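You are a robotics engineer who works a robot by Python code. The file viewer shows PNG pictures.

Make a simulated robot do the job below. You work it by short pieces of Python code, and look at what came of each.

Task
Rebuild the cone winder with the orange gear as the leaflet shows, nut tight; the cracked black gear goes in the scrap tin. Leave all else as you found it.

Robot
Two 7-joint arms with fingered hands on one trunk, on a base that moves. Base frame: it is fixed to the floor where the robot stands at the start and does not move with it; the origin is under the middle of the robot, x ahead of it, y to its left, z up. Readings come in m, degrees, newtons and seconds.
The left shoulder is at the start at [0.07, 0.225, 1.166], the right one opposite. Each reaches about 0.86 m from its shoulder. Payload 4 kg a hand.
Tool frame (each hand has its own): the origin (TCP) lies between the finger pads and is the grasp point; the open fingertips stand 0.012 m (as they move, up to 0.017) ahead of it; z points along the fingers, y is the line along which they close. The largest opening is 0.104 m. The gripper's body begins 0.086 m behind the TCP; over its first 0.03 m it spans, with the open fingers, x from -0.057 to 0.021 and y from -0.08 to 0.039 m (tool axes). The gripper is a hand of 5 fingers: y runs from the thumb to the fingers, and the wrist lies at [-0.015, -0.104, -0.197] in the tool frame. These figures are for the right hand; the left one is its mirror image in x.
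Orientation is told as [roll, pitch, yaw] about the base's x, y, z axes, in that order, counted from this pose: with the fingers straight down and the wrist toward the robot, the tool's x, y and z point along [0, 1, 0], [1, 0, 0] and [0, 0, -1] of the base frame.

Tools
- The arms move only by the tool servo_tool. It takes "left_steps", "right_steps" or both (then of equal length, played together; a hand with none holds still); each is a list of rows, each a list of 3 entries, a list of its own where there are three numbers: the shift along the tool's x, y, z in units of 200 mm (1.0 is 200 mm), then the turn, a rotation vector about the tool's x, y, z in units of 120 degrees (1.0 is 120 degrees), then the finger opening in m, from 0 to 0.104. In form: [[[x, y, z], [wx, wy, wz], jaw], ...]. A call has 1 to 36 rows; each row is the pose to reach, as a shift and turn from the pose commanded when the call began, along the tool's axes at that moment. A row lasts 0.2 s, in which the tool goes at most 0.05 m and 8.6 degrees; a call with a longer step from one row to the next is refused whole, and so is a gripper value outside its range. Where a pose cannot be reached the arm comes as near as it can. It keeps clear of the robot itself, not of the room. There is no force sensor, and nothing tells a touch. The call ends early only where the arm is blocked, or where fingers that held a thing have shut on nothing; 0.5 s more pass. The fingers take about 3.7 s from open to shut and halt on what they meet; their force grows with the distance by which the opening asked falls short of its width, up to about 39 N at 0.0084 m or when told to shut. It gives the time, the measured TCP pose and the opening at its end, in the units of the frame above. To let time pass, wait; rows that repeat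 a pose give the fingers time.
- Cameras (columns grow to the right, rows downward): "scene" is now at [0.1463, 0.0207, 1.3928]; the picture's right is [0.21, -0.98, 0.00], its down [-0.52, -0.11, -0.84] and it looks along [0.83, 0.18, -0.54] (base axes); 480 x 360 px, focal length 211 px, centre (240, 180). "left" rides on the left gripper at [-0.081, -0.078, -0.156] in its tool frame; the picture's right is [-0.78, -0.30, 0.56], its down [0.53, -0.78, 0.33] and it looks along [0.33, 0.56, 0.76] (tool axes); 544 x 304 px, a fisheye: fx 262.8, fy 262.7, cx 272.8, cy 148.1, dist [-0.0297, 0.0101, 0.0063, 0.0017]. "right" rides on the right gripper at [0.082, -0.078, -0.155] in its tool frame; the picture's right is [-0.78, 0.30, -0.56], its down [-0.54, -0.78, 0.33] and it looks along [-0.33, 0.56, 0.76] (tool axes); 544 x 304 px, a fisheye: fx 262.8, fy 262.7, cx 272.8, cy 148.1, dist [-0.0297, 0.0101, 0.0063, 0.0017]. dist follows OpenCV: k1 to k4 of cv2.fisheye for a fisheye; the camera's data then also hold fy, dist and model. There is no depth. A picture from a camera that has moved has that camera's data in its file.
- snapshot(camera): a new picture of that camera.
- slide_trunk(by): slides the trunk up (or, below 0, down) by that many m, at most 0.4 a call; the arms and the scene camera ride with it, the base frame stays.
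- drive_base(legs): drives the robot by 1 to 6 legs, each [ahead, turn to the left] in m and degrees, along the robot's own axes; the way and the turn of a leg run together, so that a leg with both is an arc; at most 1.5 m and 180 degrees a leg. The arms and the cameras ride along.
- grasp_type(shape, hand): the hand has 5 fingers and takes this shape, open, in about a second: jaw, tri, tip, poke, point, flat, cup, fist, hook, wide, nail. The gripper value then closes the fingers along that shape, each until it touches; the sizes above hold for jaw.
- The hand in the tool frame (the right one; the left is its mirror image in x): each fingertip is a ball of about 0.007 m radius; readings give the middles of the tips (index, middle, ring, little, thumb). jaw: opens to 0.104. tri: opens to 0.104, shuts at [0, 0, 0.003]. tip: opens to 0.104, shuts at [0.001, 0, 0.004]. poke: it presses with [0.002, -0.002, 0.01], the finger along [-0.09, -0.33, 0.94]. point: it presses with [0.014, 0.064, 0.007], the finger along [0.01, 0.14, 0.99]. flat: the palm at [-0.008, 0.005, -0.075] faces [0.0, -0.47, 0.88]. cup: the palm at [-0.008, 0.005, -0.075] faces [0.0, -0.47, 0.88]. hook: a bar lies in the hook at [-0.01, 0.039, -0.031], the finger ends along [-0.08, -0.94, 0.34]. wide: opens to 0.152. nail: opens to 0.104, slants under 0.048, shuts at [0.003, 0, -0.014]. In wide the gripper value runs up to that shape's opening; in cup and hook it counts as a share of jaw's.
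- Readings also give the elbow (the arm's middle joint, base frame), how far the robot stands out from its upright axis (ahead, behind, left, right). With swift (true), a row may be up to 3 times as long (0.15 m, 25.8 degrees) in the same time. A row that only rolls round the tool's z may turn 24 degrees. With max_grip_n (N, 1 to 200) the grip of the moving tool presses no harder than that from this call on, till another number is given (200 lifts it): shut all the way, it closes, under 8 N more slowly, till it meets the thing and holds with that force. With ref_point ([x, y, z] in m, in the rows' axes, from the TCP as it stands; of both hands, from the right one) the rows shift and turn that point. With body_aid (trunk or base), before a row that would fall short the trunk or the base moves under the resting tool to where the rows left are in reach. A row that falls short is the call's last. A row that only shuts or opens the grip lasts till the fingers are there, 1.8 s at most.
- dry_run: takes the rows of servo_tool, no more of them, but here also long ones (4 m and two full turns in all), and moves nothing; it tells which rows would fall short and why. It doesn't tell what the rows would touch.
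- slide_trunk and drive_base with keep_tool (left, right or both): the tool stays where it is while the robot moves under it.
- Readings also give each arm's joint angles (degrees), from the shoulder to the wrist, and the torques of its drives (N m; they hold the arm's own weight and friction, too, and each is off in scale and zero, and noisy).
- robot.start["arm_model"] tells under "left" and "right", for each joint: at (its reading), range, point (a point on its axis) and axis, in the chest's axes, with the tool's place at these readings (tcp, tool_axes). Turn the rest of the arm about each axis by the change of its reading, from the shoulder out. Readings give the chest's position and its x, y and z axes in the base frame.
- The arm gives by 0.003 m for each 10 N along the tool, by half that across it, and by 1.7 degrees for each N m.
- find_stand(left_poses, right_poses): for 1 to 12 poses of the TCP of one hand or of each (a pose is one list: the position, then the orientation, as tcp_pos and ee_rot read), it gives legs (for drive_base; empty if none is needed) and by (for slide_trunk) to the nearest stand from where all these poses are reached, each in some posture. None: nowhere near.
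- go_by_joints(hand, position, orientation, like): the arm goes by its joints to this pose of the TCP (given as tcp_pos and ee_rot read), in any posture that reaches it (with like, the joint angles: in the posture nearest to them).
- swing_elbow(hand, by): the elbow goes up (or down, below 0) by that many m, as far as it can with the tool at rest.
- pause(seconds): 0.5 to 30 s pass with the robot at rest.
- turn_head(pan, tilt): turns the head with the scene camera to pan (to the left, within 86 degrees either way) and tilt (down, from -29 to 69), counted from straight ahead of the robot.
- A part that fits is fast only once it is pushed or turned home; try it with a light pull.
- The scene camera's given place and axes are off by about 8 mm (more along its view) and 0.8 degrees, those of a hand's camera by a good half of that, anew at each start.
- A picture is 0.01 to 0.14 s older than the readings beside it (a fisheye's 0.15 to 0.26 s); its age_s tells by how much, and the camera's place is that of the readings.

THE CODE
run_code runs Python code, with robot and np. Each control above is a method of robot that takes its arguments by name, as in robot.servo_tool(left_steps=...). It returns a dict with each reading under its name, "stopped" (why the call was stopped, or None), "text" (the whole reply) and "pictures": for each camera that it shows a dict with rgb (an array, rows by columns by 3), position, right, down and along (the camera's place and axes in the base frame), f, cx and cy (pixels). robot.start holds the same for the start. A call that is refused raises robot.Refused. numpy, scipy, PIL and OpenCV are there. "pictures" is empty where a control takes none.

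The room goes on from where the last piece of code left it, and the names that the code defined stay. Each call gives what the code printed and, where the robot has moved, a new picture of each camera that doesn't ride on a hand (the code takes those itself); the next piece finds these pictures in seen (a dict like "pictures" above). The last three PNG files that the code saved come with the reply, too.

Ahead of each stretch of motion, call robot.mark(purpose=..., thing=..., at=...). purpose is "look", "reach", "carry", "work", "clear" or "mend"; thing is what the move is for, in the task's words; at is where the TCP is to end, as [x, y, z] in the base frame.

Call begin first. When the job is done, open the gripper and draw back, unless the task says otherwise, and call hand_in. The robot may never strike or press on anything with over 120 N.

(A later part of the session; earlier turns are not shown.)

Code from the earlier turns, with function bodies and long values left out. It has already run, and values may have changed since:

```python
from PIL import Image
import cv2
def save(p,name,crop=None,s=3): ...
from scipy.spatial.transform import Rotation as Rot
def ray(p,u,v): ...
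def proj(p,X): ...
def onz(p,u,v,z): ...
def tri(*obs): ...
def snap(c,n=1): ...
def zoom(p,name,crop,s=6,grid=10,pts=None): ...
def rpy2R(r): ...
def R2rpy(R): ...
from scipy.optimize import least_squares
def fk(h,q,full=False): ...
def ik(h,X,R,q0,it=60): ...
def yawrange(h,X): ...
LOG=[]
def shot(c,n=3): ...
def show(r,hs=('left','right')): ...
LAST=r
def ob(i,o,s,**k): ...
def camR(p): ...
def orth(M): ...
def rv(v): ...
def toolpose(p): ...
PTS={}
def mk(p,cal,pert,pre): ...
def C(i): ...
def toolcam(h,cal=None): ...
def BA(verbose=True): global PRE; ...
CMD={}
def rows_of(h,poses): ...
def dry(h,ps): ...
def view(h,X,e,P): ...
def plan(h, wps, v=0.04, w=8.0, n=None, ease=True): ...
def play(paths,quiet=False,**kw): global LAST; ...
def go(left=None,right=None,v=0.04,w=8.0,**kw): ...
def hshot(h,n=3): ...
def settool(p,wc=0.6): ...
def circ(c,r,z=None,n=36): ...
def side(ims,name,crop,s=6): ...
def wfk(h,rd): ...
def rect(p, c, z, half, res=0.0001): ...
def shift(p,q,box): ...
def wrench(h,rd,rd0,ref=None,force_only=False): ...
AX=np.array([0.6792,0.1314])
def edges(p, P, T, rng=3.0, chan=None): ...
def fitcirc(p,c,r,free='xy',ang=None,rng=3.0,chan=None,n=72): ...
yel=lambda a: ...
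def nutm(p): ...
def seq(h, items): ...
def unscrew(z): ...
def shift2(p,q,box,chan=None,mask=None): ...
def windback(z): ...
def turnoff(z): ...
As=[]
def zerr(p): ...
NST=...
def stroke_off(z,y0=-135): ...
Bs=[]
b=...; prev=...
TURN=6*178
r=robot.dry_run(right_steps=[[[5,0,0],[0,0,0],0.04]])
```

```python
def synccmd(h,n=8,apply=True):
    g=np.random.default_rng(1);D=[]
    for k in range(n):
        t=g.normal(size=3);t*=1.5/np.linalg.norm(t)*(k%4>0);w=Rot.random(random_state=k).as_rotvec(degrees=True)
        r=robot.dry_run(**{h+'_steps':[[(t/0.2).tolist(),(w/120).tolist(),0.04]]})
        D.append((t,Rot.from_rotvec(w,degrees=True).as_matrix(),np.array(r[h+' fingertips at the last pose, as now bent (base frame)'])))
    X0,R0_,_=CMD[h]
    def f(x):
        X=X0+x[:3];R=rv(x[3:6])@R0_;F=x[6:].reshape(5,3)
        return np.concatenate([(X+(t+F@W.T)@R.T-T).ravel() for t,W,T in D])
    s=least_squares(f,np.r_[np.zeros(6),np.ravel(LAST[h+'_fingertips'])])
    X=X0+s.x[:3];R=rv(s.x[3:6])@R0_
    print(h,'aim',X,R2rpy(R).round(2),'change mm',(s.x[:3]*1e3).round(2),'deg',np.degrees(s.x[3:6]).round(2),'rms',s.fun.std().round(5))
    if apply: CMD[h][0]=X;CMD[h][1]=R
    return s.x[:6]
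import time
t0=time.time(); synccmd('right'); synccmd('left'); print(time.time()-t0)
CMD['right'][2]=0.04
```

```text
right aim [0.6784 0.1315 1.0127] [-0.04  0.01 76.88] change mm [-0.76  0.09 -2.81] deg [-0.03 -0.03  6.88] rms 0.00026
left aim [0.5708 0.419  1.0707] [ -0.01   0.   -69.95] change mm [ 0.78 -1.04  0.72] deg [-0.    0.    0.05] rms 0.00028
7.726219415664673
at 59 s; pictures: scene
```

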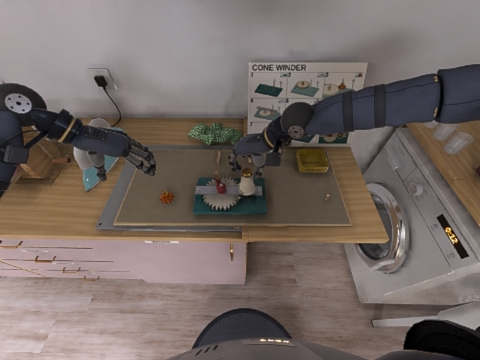

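```python
OFF={'right':np.array([-0.00076,0.0001,0.0007]),'left':np.array([0.00078,-0.00104,0.00072])}
for p in LOG:
    if 'cmd' in p: p['cmd']=(p['cmd'][0]+OFF[p['cam']],p['cmd'][1])
for i in (10,11,12,13,14,21,22): settool(LOG[i],.4)
AX=np.array([0.6786,0.1315])
_play=play
def play(paths,quiet=False,**kw):
    n=len(next(iter(paths.values())))
    for a in range(0,n,36):
        r=_play({h:p[a:a+36] for h,p in paths.items()},quiet or a+36<n,**kw)
        bad=[l for l in r['text'].split('\n') if 'out of reach' in l or 'short' in l]
        if r['stopped'] or bad:
            print(bad)
            for h in paths: synccmd(h)
            raise RuntimeError('call ended early')
    return r
def stroke_off(z,y0=-135,opened=False):
    robot.mark(purpose='work',thing='nut',at=[*AX,z])
    it=[([([*AX,z],70,0.040)],{})]+([] if opened else [([(None,None,0.040)],{})])
    r=play({'right':seq('right',it+[([(None,-30,0.040),(None,y0,0.040)],dict(w=22)),([(None,None,0.017)],{}),([(None,-30,None),(None,70,None)],dict(w=16)),([([*AX,z+0.0035],None,None)],{})])},max_grip_n=12)
    print(r['right_fingertips'])
    b=hshot('right',4)
    print({k:shift2(LOG[30],b,b_)[:2].tolist() for k,b_ in dict(brR=(198,244,242,270),flange=(188,190,212,235),nutL=(234,184,248,208)).items()})
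    return r,b
Bs=[];prev=LOG[39]
for k in range(3):
    z=1.0097+0.001*TURN/360
    r,b=stroke_off(z,opened=(k==0));TURN+=205;Bs.append(b)
    d=shift2(prev,b,(198,244,242,270))[0];print('turned',TURN,'zerr',zerr(b),'d',d);prev=b
    if zerr(b)>-0.001 or d<-1.0: break
side(Bs,'b.png',(230,165,290,225),8)
```

```text
right t 66.7 cmd [0.6786 0.1315 1.0162] [ 0.  0. 70.] err mm [ 0.9 -0.1 -2.4] deg [ 0.04  0.41 -0.2 ] w 0.0199 
   q [110.4, 30.3, -130.3, 106.5, -98.2, 22.2, -152.6] tau [25.94, -0.94, 5.79, -3.1, -0.67, -1.45, 0.1] chest z 1.2854
[[0.0095, 0.0161, 0.004], [-0.0084, 0.0161, 0.0042], [-0.0258, -0.0047, -0.0644], [-0.0374, -0.0058, -0.0713], [-0.0004, -0.0179, 0.0027]]
pic 41 right cam-derived minus cmd [ 0.1 -2.2 -2.8] [ 0.02  0.42 -0.21]
{'brR': [0.43, 0.17], 'flange': [0.59, 0.52], 'nutL': [0.23, 0.5]}
turned 1273 zerr -0.0024463516759929416 d 0.23
right t 73.8 cmd [0.6786 0.1315 1.0167] [ 0.  0. 70.] err mm [ 0.6 -0.4 -2.7] deg [-0.19  0.07  0.1 ] w 0.0212 
   q [108.7, 31.5, -127.8, 106.7, -99.3, 24.4, -153.4] tau [25.02, -2.42, 5.47, -2.12, -0.5, -1.22, 0.07] chest z 1.2852
[[0.0078, 0.0175, 0.0035], [-0.0092, 0.0174, 0.0044], [-0.0258, -0.0047, -0.0644], [-0.0368, -0.0062, -0.07], [0.0001, -0.0171, 0.0018]]
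pic 42 right cam-derived minus cmd [-0.3 -1.2 -3.9] [-0.32  0.16  0.12]
{'brR': [1.14, -0.12], 'flange': [0.67, -0.04], 'nutL': [0.93, 0.3]}
turned 1478 zerr -0.0031631164120955457 d 0.81
right t 81.1 cmd [0.6786 0.1315 1.0173] [ 0.  0. 70.] err mm [-0.8 -0.5 -0. ] deg [ 0.32 -0.01 -0.2 ] w 0.0235 
   q [110.7, 30.5, -130.5, 106.8, -98.9, 22.0, -152.0] tau [23.21, -2.7, 4.59, -1.8, -0.44, -0.97, 0.15] chest z 1.2875
[[0.0089, 0.0176, 0.0027], [-0.0093, 0.0167, 0.0035], [-0.025, -0.004, -0.0646], [-0.0367, -0.0053, -0.0707], [0.0001, -0.0171, 0.0018]]
pic 43 right cam-derived minus cmd [ 0.6 -1.3 -1.2] [ 0.09  0.1  -0.3 ]
{'brR': [-1.41, -0.31], 'flange': [-1.43, 0.3], 'nutL': [-1.96, 0.62]}
turned 1683 zerr -0.00029930423642610116 d -2.6
at 81 s; pictures: scene, b.png
```

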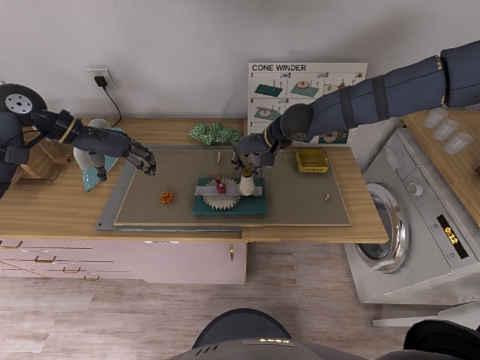

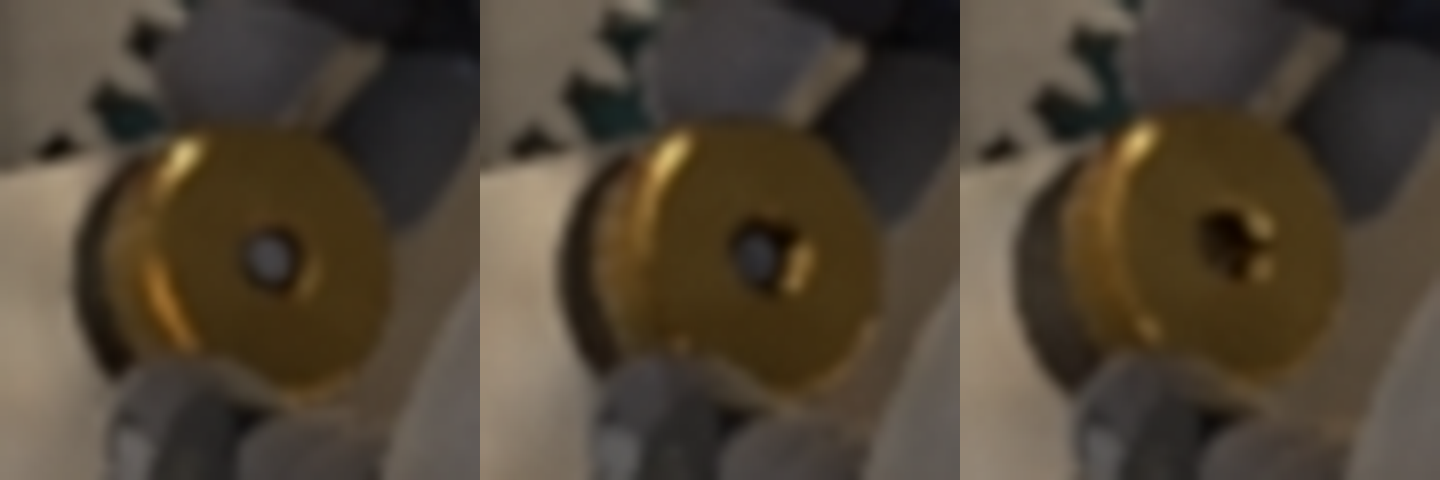

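```python
NUTOFF=LOG[43]
side([LOG[14]],'a.png',(190,35,225,70),20)
side([LOG[16],LOG[33]],'b.png',(245,0,280,25),20)
side([LOG[14]],'c.png',(20,175,100,220),14)
```

```text
at 81 s; pictures: a.png, b.png, c.png
```

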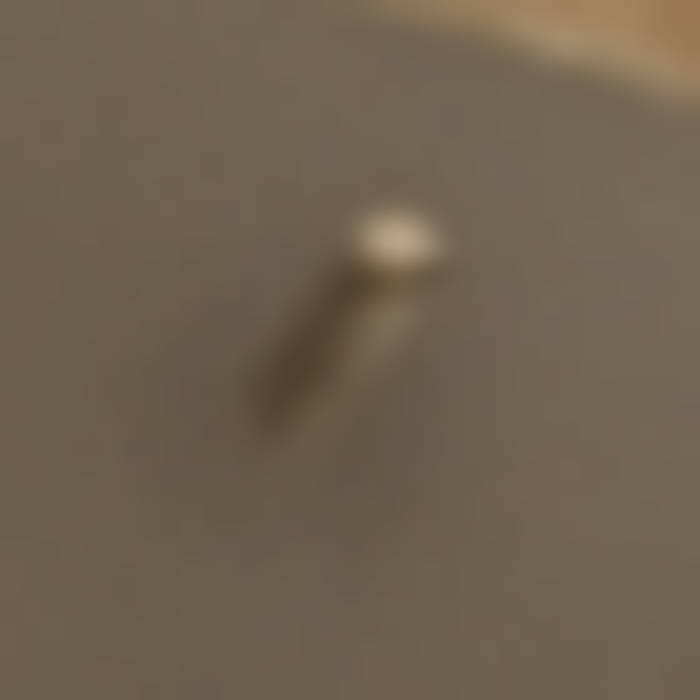

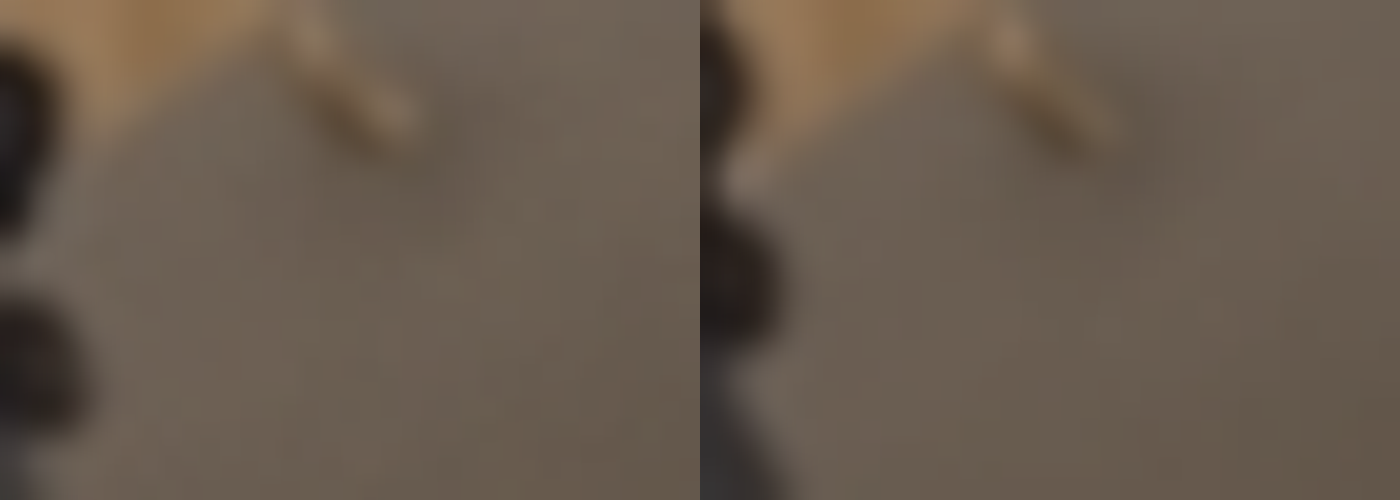

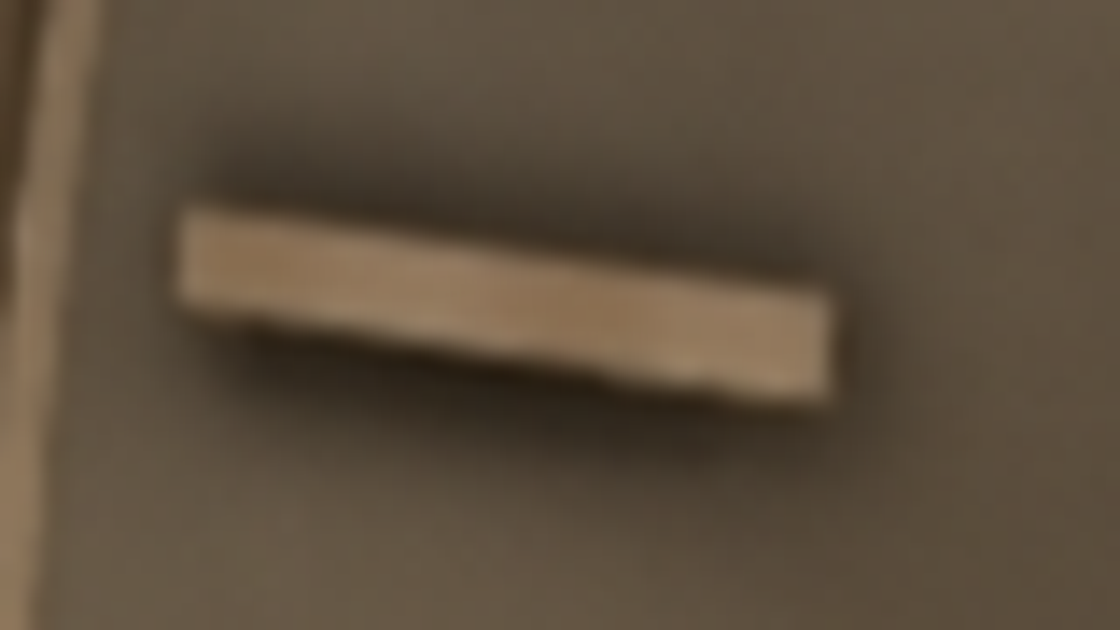

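```python
NUTP=np.array([0.668,0.0])
robot.mark(purpose='carry',thing='nut',at=[*NUTP,0.889])
r=play({'right':seq('right',[([([*AX,1.035],None,None)],dict(v=0.008,ease=False)),([([0.676,0.11,1.042],66,None),([0.670,0.04,1.03],55,None),([*NUTP,0.97],50,None),([*NUTP,0.925],50,None)],dict(v=0.03))])})
print(r['right_fingertips'])
p=hshot('right',4);q=hshot('left',4)
save(p,'a.png',None,2);side([NUTOFF,p],'b.png',(230,165,290,225),10);zoom(C(q),'c.png',(205,0,345,170),6)
```

```text
right t 84.0 cmd [0.668 0.    0.925] [ 0.  0. 50.] err mm [-1.2 -1.9 -0.4] deg [-0.01  0.14  0.1 ] w 0.0192 
   q [89.9, 55.3, -122.2, 117.5, -140.4, 33.9, -124.6] tau [18.36, -0.41, 3.97, 0.06, -0.93, -0.23, 0.09] chest z 1.2863
[[0.0092, 0.0169, 0.0035], [-0.0091, 0.016, 0.0043], [-0.025, -0.004, -0.0646], [-0.0367, -0.0053, -0.0707], [-0.0002, -0.0176, 0.0026]]
pic 44 right cam-derived minus cmd [ 0.9 -1.4 -0. ] [-0.09  0.21 -0.  ]
pic 45 left cam-derived minus cmd [-1.4 -0.1  0.8] [ 0.06 -0.03  0.06]
at 84 s; pictures: scene, a.png, b.png, c.png
```

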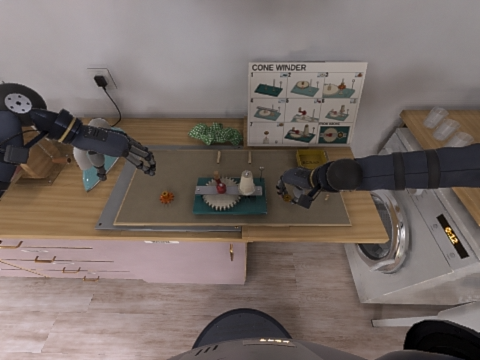

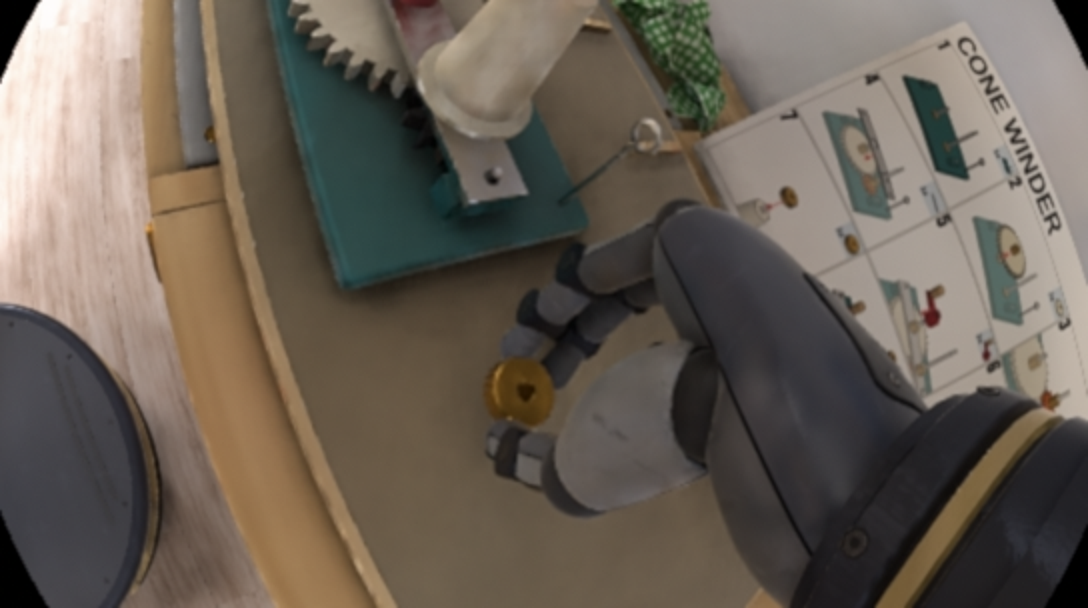

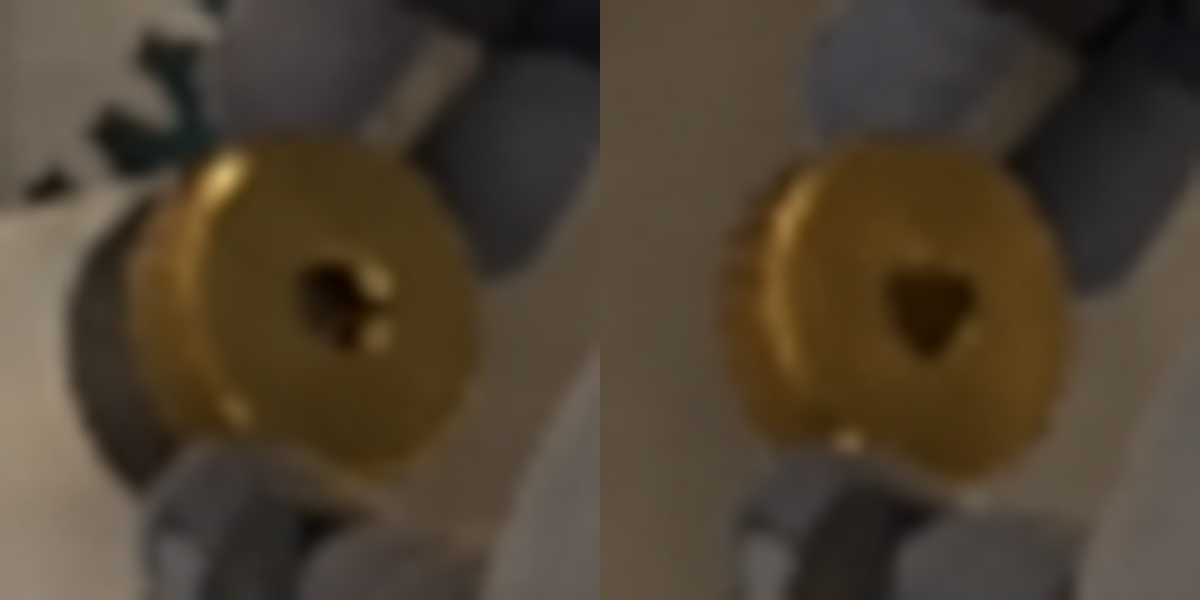

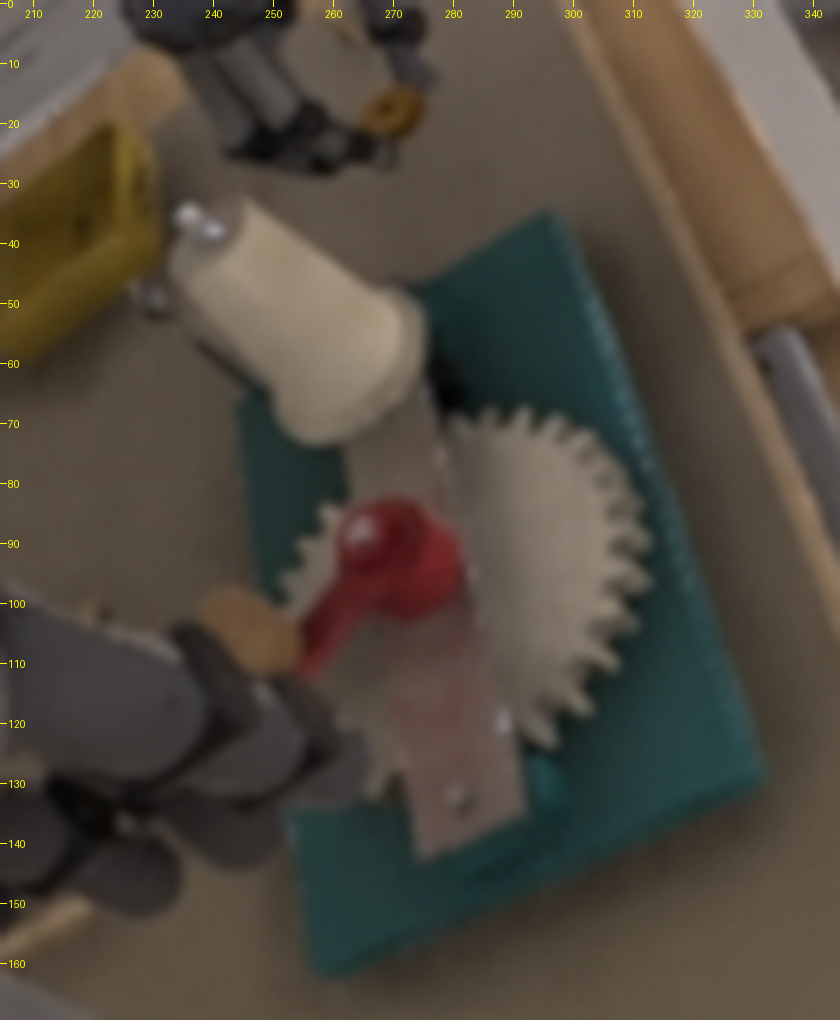

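```python
settool(LOG[44],.4)
zoom(C(44),'a.png',(90,0,360,160),5)
TH=np.radians(9.65);EX=np.array([np.cos(TH),np.sin(TH),0]);EY=np.array([-np.sin(TH),np.cos(TH),0])
lum=lambda a:a.mean(2)
def ridge(p,P,T,rng=5):
    uv=proj(p,P);t=proj(p,P+T*1e-4)-uv;t/=np.linalg.norm(t,axis=1)[:,None];n=np.stack([t[:,1],-t[:,0]],1)
    return uv,n
# strips across the board's front and back edge, rectified at the assumed height
ims=[]
for i in (10,12,14,21,44,13):
    p=C(i);s=np.arange(-0.015,0.015,0.0002);t=np.arange(-0.75,0,0.001)
    X=PTS['matFL']+s[:,None,None]*EX+t[None,:,None]*EY
    uv=proj(p,X.reshape(-1,3)).reshape(len(s),len(t),2).astype(np.float32)
    im=cv2.remap(p['rgb'],uv[...,0],uv[...,1],cv2.INTER_CUBIC);im[75,::4]=(0,255,255);im[0]=0;ims.append(im)
    d=PTS['matFL']-p['position'];print(i,'slope',(d@EX)/-d[2])
Image.fromarray(np.vstack(ims)).save('b.png')
```

```text
10 slope -0.12386457954201785
12 slope -0.39030940979697165
14 slope -0.6295420071761357
21 slope 0.004497314505083331
44 slope 0.17810471350100396
13 slope 0.14077402815111548
at 84 s; pictures: a.png, b.png
```

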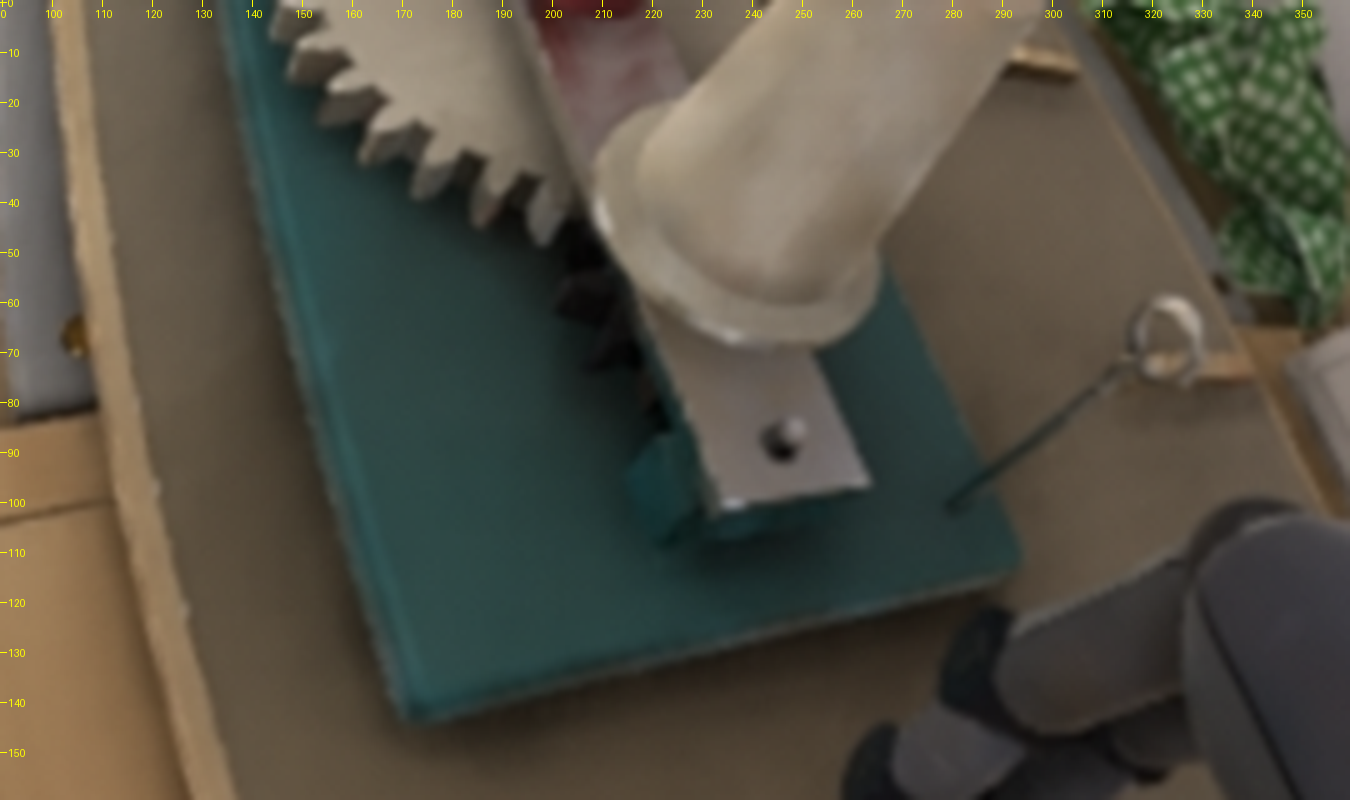

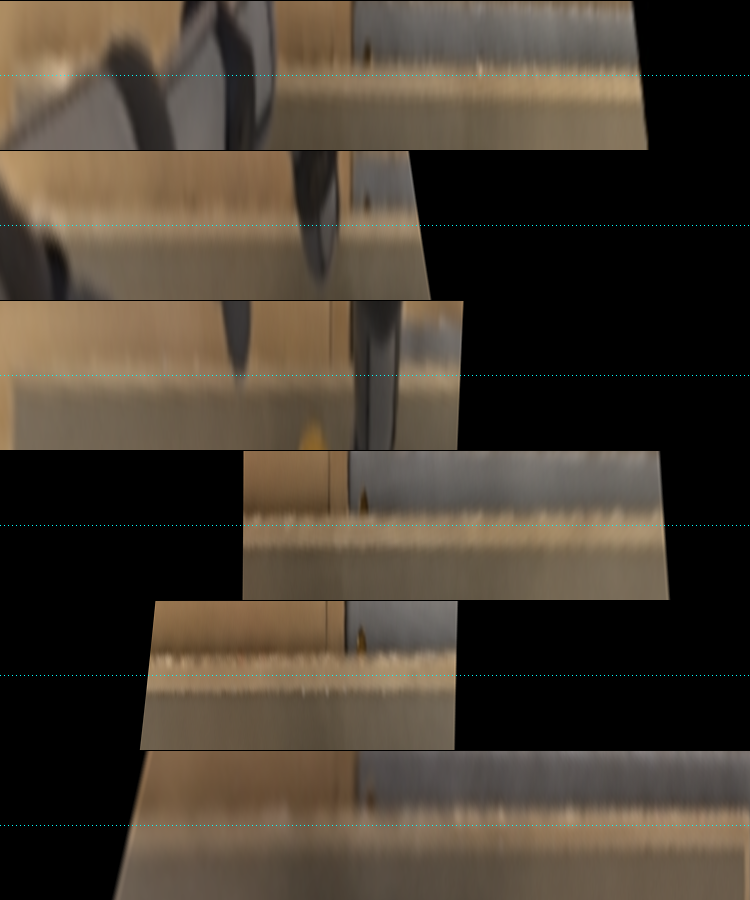

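```python
r=play({'right':seq('right',[([([*NUTP,0.896],None,None)],dict(v=0.015,ease=False)),([([*NUTP,0.8893],None,None)],dict(v=0.004))])})
p=hshot('right',4)
robot.mark(purpose='clear',thing='nut',at=[*NUTP,0.95])
r=go(right=[(None,None,0.046)]);print(r['right_fingertips'])
NUTPARK=hshot('right',4)
side([LOG[44],p,NUTPARK],'b.png',(230,165,290,225),8);save(NUTPARK,'a.png',None,2)
for x in (LOG[44],p,NUTPARK):
    q=dict(toolcam('right'));q['rgb']=x['rgb'];print(fitcirc(q,[0,0,0.002],0.014,'yz',ang=np.arange(150,300,4),chan=yel,rng=4))
```

```text
right t 85.3 cmd [0.668  0.     0.8893] [ 0.  0. 50.] err mm [0.8 0.5 2.8] deg [-0.09  0.21 -0.1 ] w 0.0197 
   q [81.9, 54.3, -118.3, 113.8, -145.0, 33.0, -124.0] tau [15.77, -0.57, 2.11, -0.4, -0.63, 0.07, -0.02] chest z 1.2861
pic 46 right cam-derived minus cmd [ 1.2 -1.   2.8] [-0.22  0.25 -0.18]
right t 86.8 cmd [0.668  0.     0.8893] [ 0.  0. 50.] err mm [0.8 0.5 2.4] deg [-0.01  0.14 -0.  ] w 0.0502 
   q [81.6, 54.4, -118.1, 113.9, -145.6, 32.9, -123.8] tau [15.78, -0.22, 2.38, -0.42, -0.61, 0.1, -0.01] chest z 1.286
[[0.0081, 0.0318, 0.0047], [-0.0094, 0.033, 0.0025], [-0.0253, -0.0072, -0.056], [-0.0354, -0.0084, -0.0624], [-0.0009, -0.0293, 0.0019]]
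pic 47 right cam-derived minus cmd [ 1.3 -1.3  3.3] [-0.04  0.08 -0.03]
(array([0.    , 0.0031, 0.0045, 0.014 ]), 0.2)
(array([0.    , 0.0018, 0.0027, 0.014 ]), 0.3)
(array([0.    , 0.0032, 0.0061, 0.014 ]), 0.21)
at 87 s; pictures: scene, b.png, a.png
```

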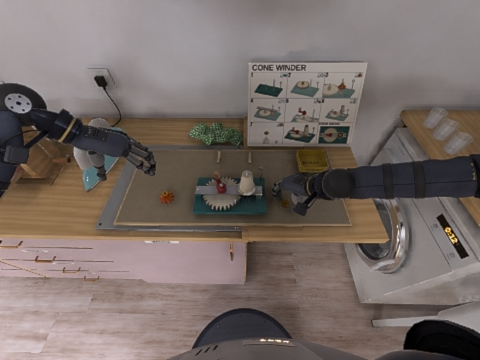

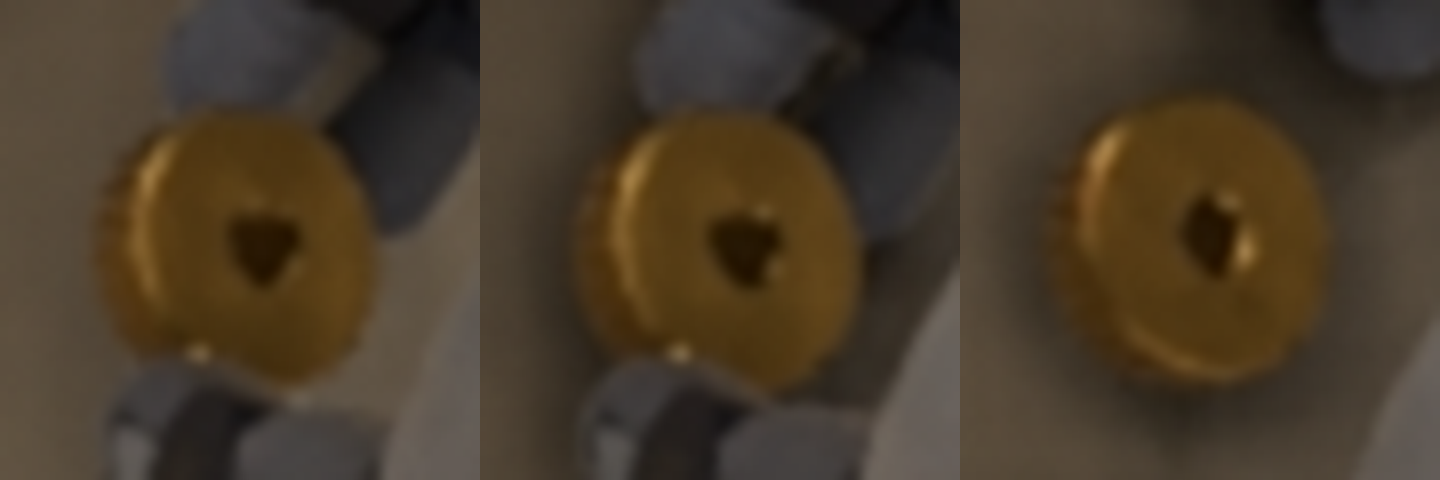

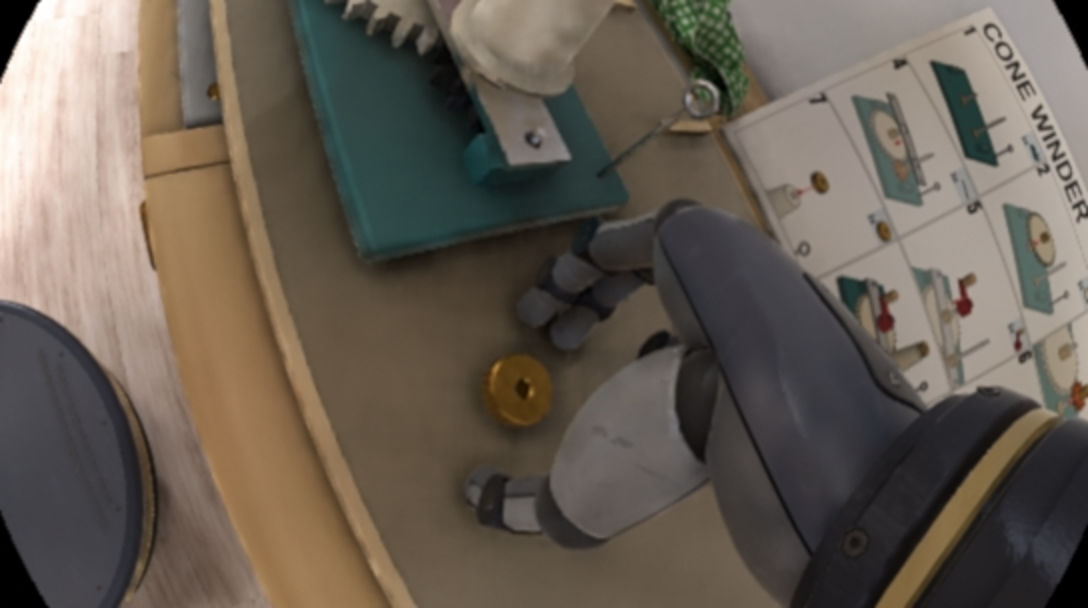

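```python
ZB=0.8805
robot.mark(purpose='reach',thing='cone',at=[*AX,0.988])
r=go(right=[([*NUTP,0.93],50,0.05),([0.670,0.03,1.02],45,0.056),([0.676,0.09,1.05],40,0.056),([*AX,1.04],35,0.056)])
p=hshot('right',5);settool(p,.4)
zoom(C(p),'a.png',(170,150,290,250),10,10,np.vstack([circ(AX,.003,1.011,12),circ(AX,.0145,1.001),circ(AX,.028,0.932)]));save(p,'b.png',None,2)
```

```text
right t 88.9 cmd [0.6786 0.1315 1.04  ] [ 0.  0. 35.] err mm [-1.2  0.2 -1.4] deg [ 0.14 -0.02 -0.2 ] w 0.0549 
   q [97.9, 33.3, -108.4, 114.7, -127.0, 60.0, -104.4] tau [22.05, -0.42, 4.52, -1.55, -1.22, 0.01, 0.04] chest z 1.2858
pic 48 right cam-derived minus cmd [ 0.  -0.3 -1.3] [ 0.05  0.08 -0.24]
at 89 s; pictures: scene, a.png, b.png
```

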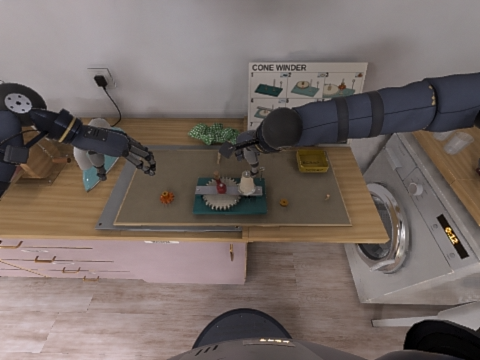

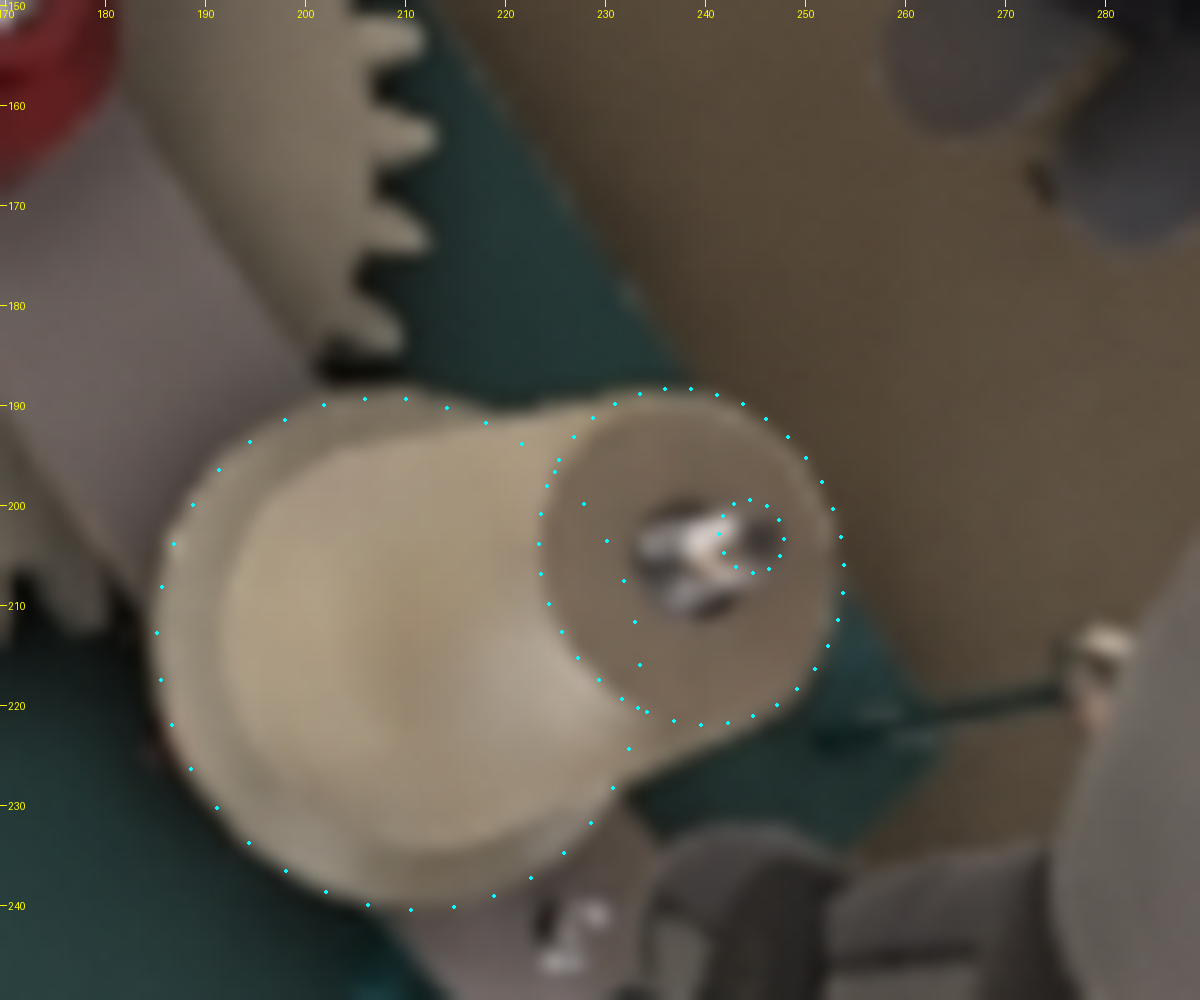

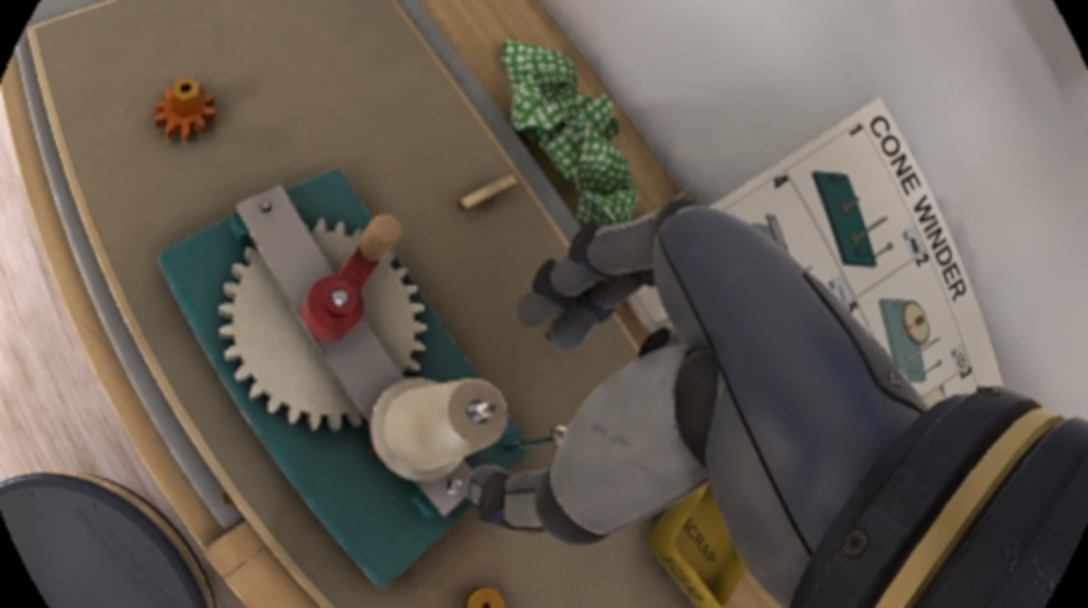

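```python
r=play({'right':seq('right',[([([*AX,0.988],35,0.046)],dict(v=0.02)),([(None,None,0.020)],{})])},max_grip_n=14);print(r['right_fingertips'])
CONE0=hshot('right',4)
robot.mark(purpose='work',thing='cone',at=[*AX,1.09])
r=go(right=[([*AX,1.010],None,None)],v=0.008)
p=hshot('right',4);q=hshot('left',4)
side([CONE0,p],'a.png',(190,150,310,250),6);zoom(C(q),'b.png',(205,0,345,170),5)
```

```text
right t 91.0 cmd [0.6786 0.1315 0.988 ] [ 0.  0. 35.] err mm [-0.2 -1.6  0.8] deg [ 0.2  -0.11 -0.1 ] w 0.0281 
   q [91.7, 32.6, -110.8, 112.7, -135.3, 57.6, -101.5] tau [22.71, -0.61, 4.55, -1.34, -1.26, 0.04, 0.02] chest z 1.2858
[[0.0097, 0.0211, 0.0033], [-0.0094, 0.0196, 0.0026], [-0.0244, -0.0075, -0.059], [-0.0358, -0.0081, -0.0649], [-0.0003, -0.0202, 0.0036]]
pic 49 right cam-derived minus cmd [ 0.9 -2.  -0.1] [ 0.22  0.01 -0.08]
right t 92.2 cmd [0.6786 0.1315 1.01  ] [ 0.  0. 35.] err mm [ 0.   0.  -1.4] deg [ 0.2  -0.11 -0.1 ] w 0.027 
   q [94.1, 32.9, -109.6, 113.6, -132.0, 58.8, -102.8] tau [23.25, -1.84, 5.02, -1.32, -1.44, -0.26, 0.07] chest z 1.2858
pic 50 right cam-derived minus cmd [-0.6 -1.3 -1.8] [ 0.08  0.05 -0.16]
pic 51 left cam-derived minus cmd [-1.2 -0.1  0.7] [ 0.05 -0.02  0.06]
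at 92 s; pictures: scene, a.png, b.png
```

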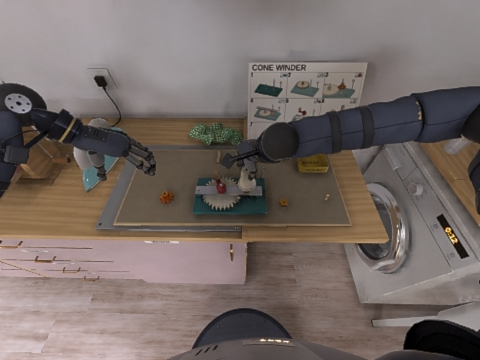

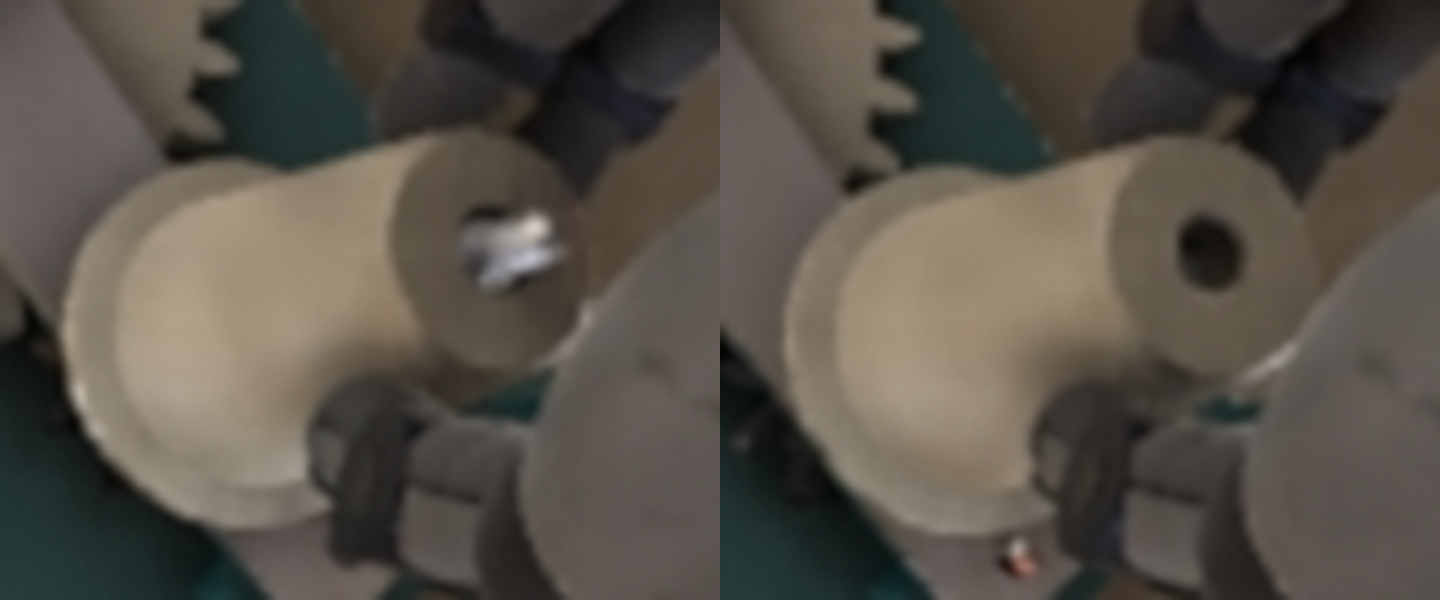

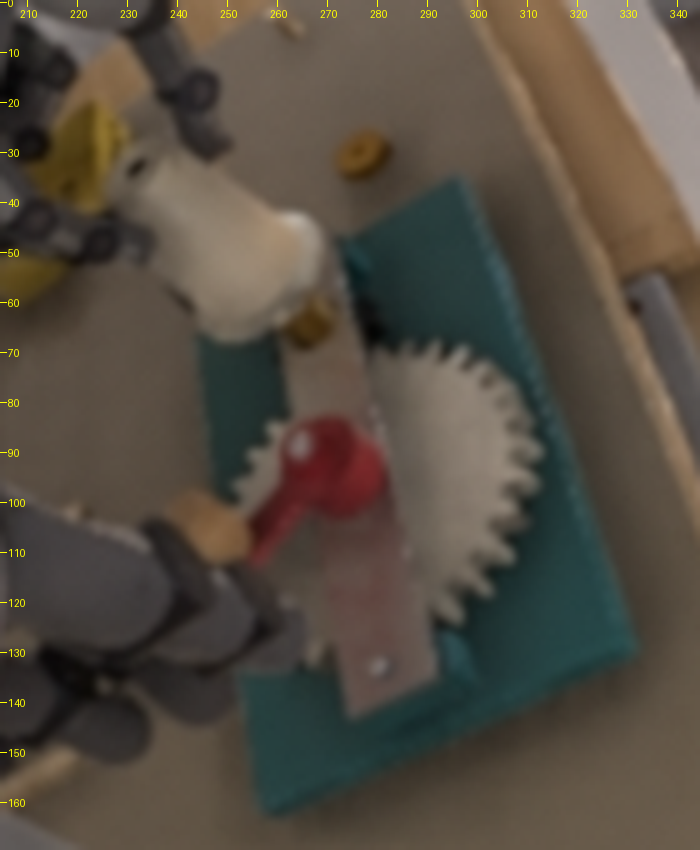

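```python
r=go(right=[([*AX,1.092],None,None)],v=0.015)
CONE1=hshot('right',4);q=hshot('left',5)
side([CONE0,CONE1],'a.png',(190,150,310,250),6);zoom(C(q),'b.png',(170,0,300,110),8,10,np.vstack([circ(AX,.028,0.932+.104),circ(AX,.028,0.929+.104)]))
```

```text
right t 94.1 cmd [0.6786 0.1315 1.092 ] [ 0.  0. 35.] err mm [ 0.7 -0.1 -1. ] deg [ 0.2  -0.11 -0.1 ] w 0.0267 
   q [103.9, 33.9, -105.6, 115.2, -118.6, 62.1, -108.1] tau [22.82, -1.25, 4.66, -2.16, -1.13, -0.09, 0.03] chest z 1.2853
pic 52 right cam-derived minus cmd [ 0.7  0.5 -1.7] [ 0.16 -0.04 -0.11]
pic 53 left cam-derived minus cmd [-1.1  0.2  0.6] [ 0.04 -0.02  0.07]
at 94 s; pictures: scene, a.png, b.png
```

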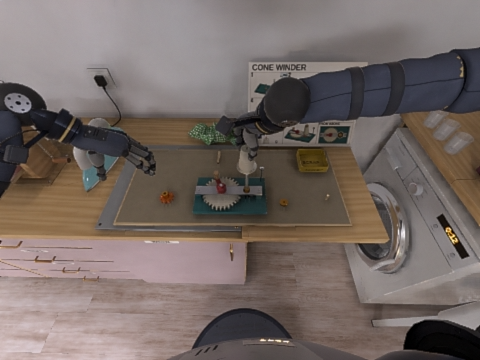

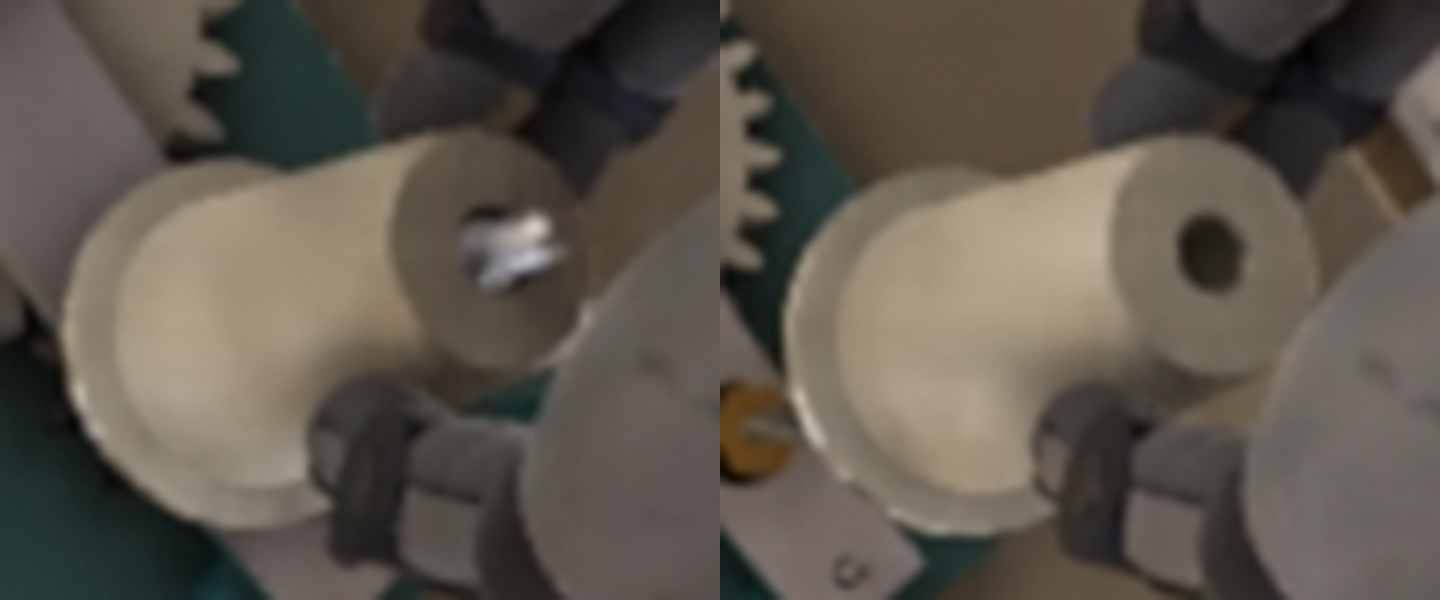

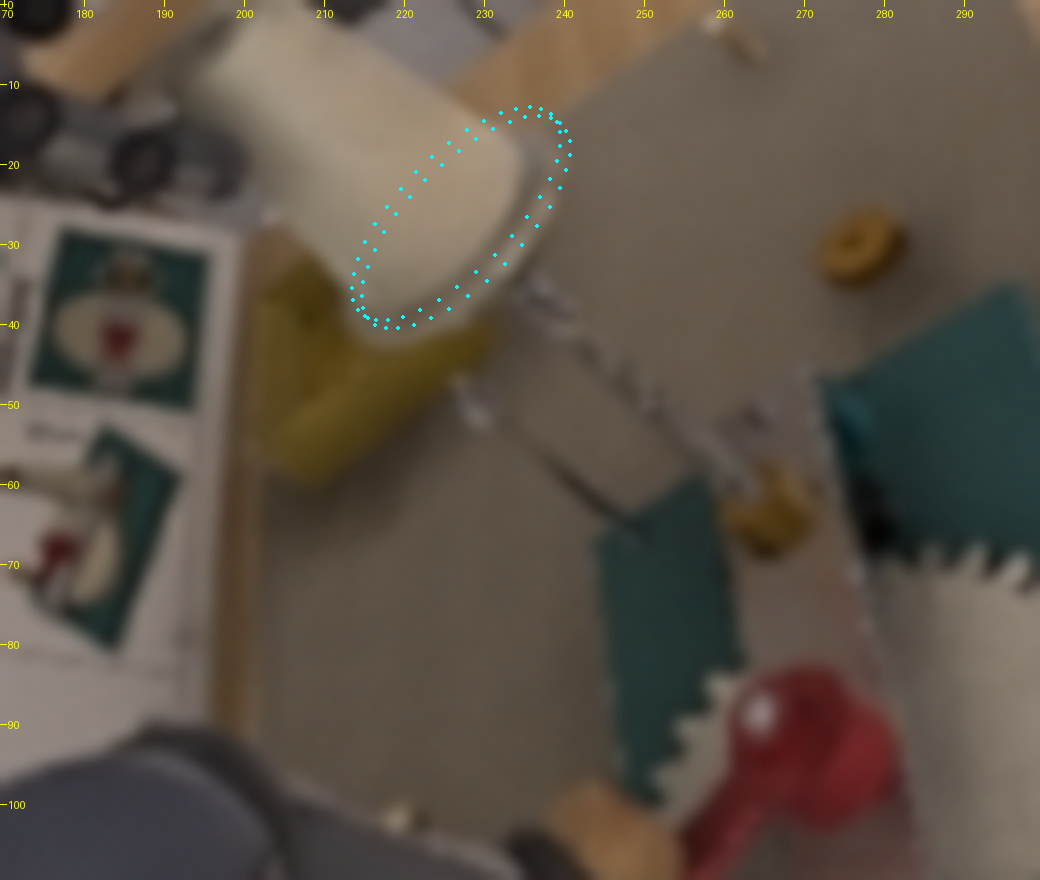

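```python
settool(LOG[47],0);settool(LOG[52],.3)
def gam(p,g=0.6):
    q=dict(p);q['rgb']=(255*(p['rgb']/255.)**g).astype(np.uint8);return q
zoom(gam(C(47),.8),'a.png',(195,0,315,100),10,10,np.vstack([circ(AX,.028,0.932),circ(AX,.028,0.929)]))
zoom(gam(C(52),.8),'b.png',(150,180,240,260),12,10,np.vstack([circ(AX,.010,0.927,18),circ(AX,.010,0.9165,18)]))
side([LOG[10]],'c.png',(322,62,372,98),22)
```

```text
at 94 s; pictures: a.png, b.png, c.png
```

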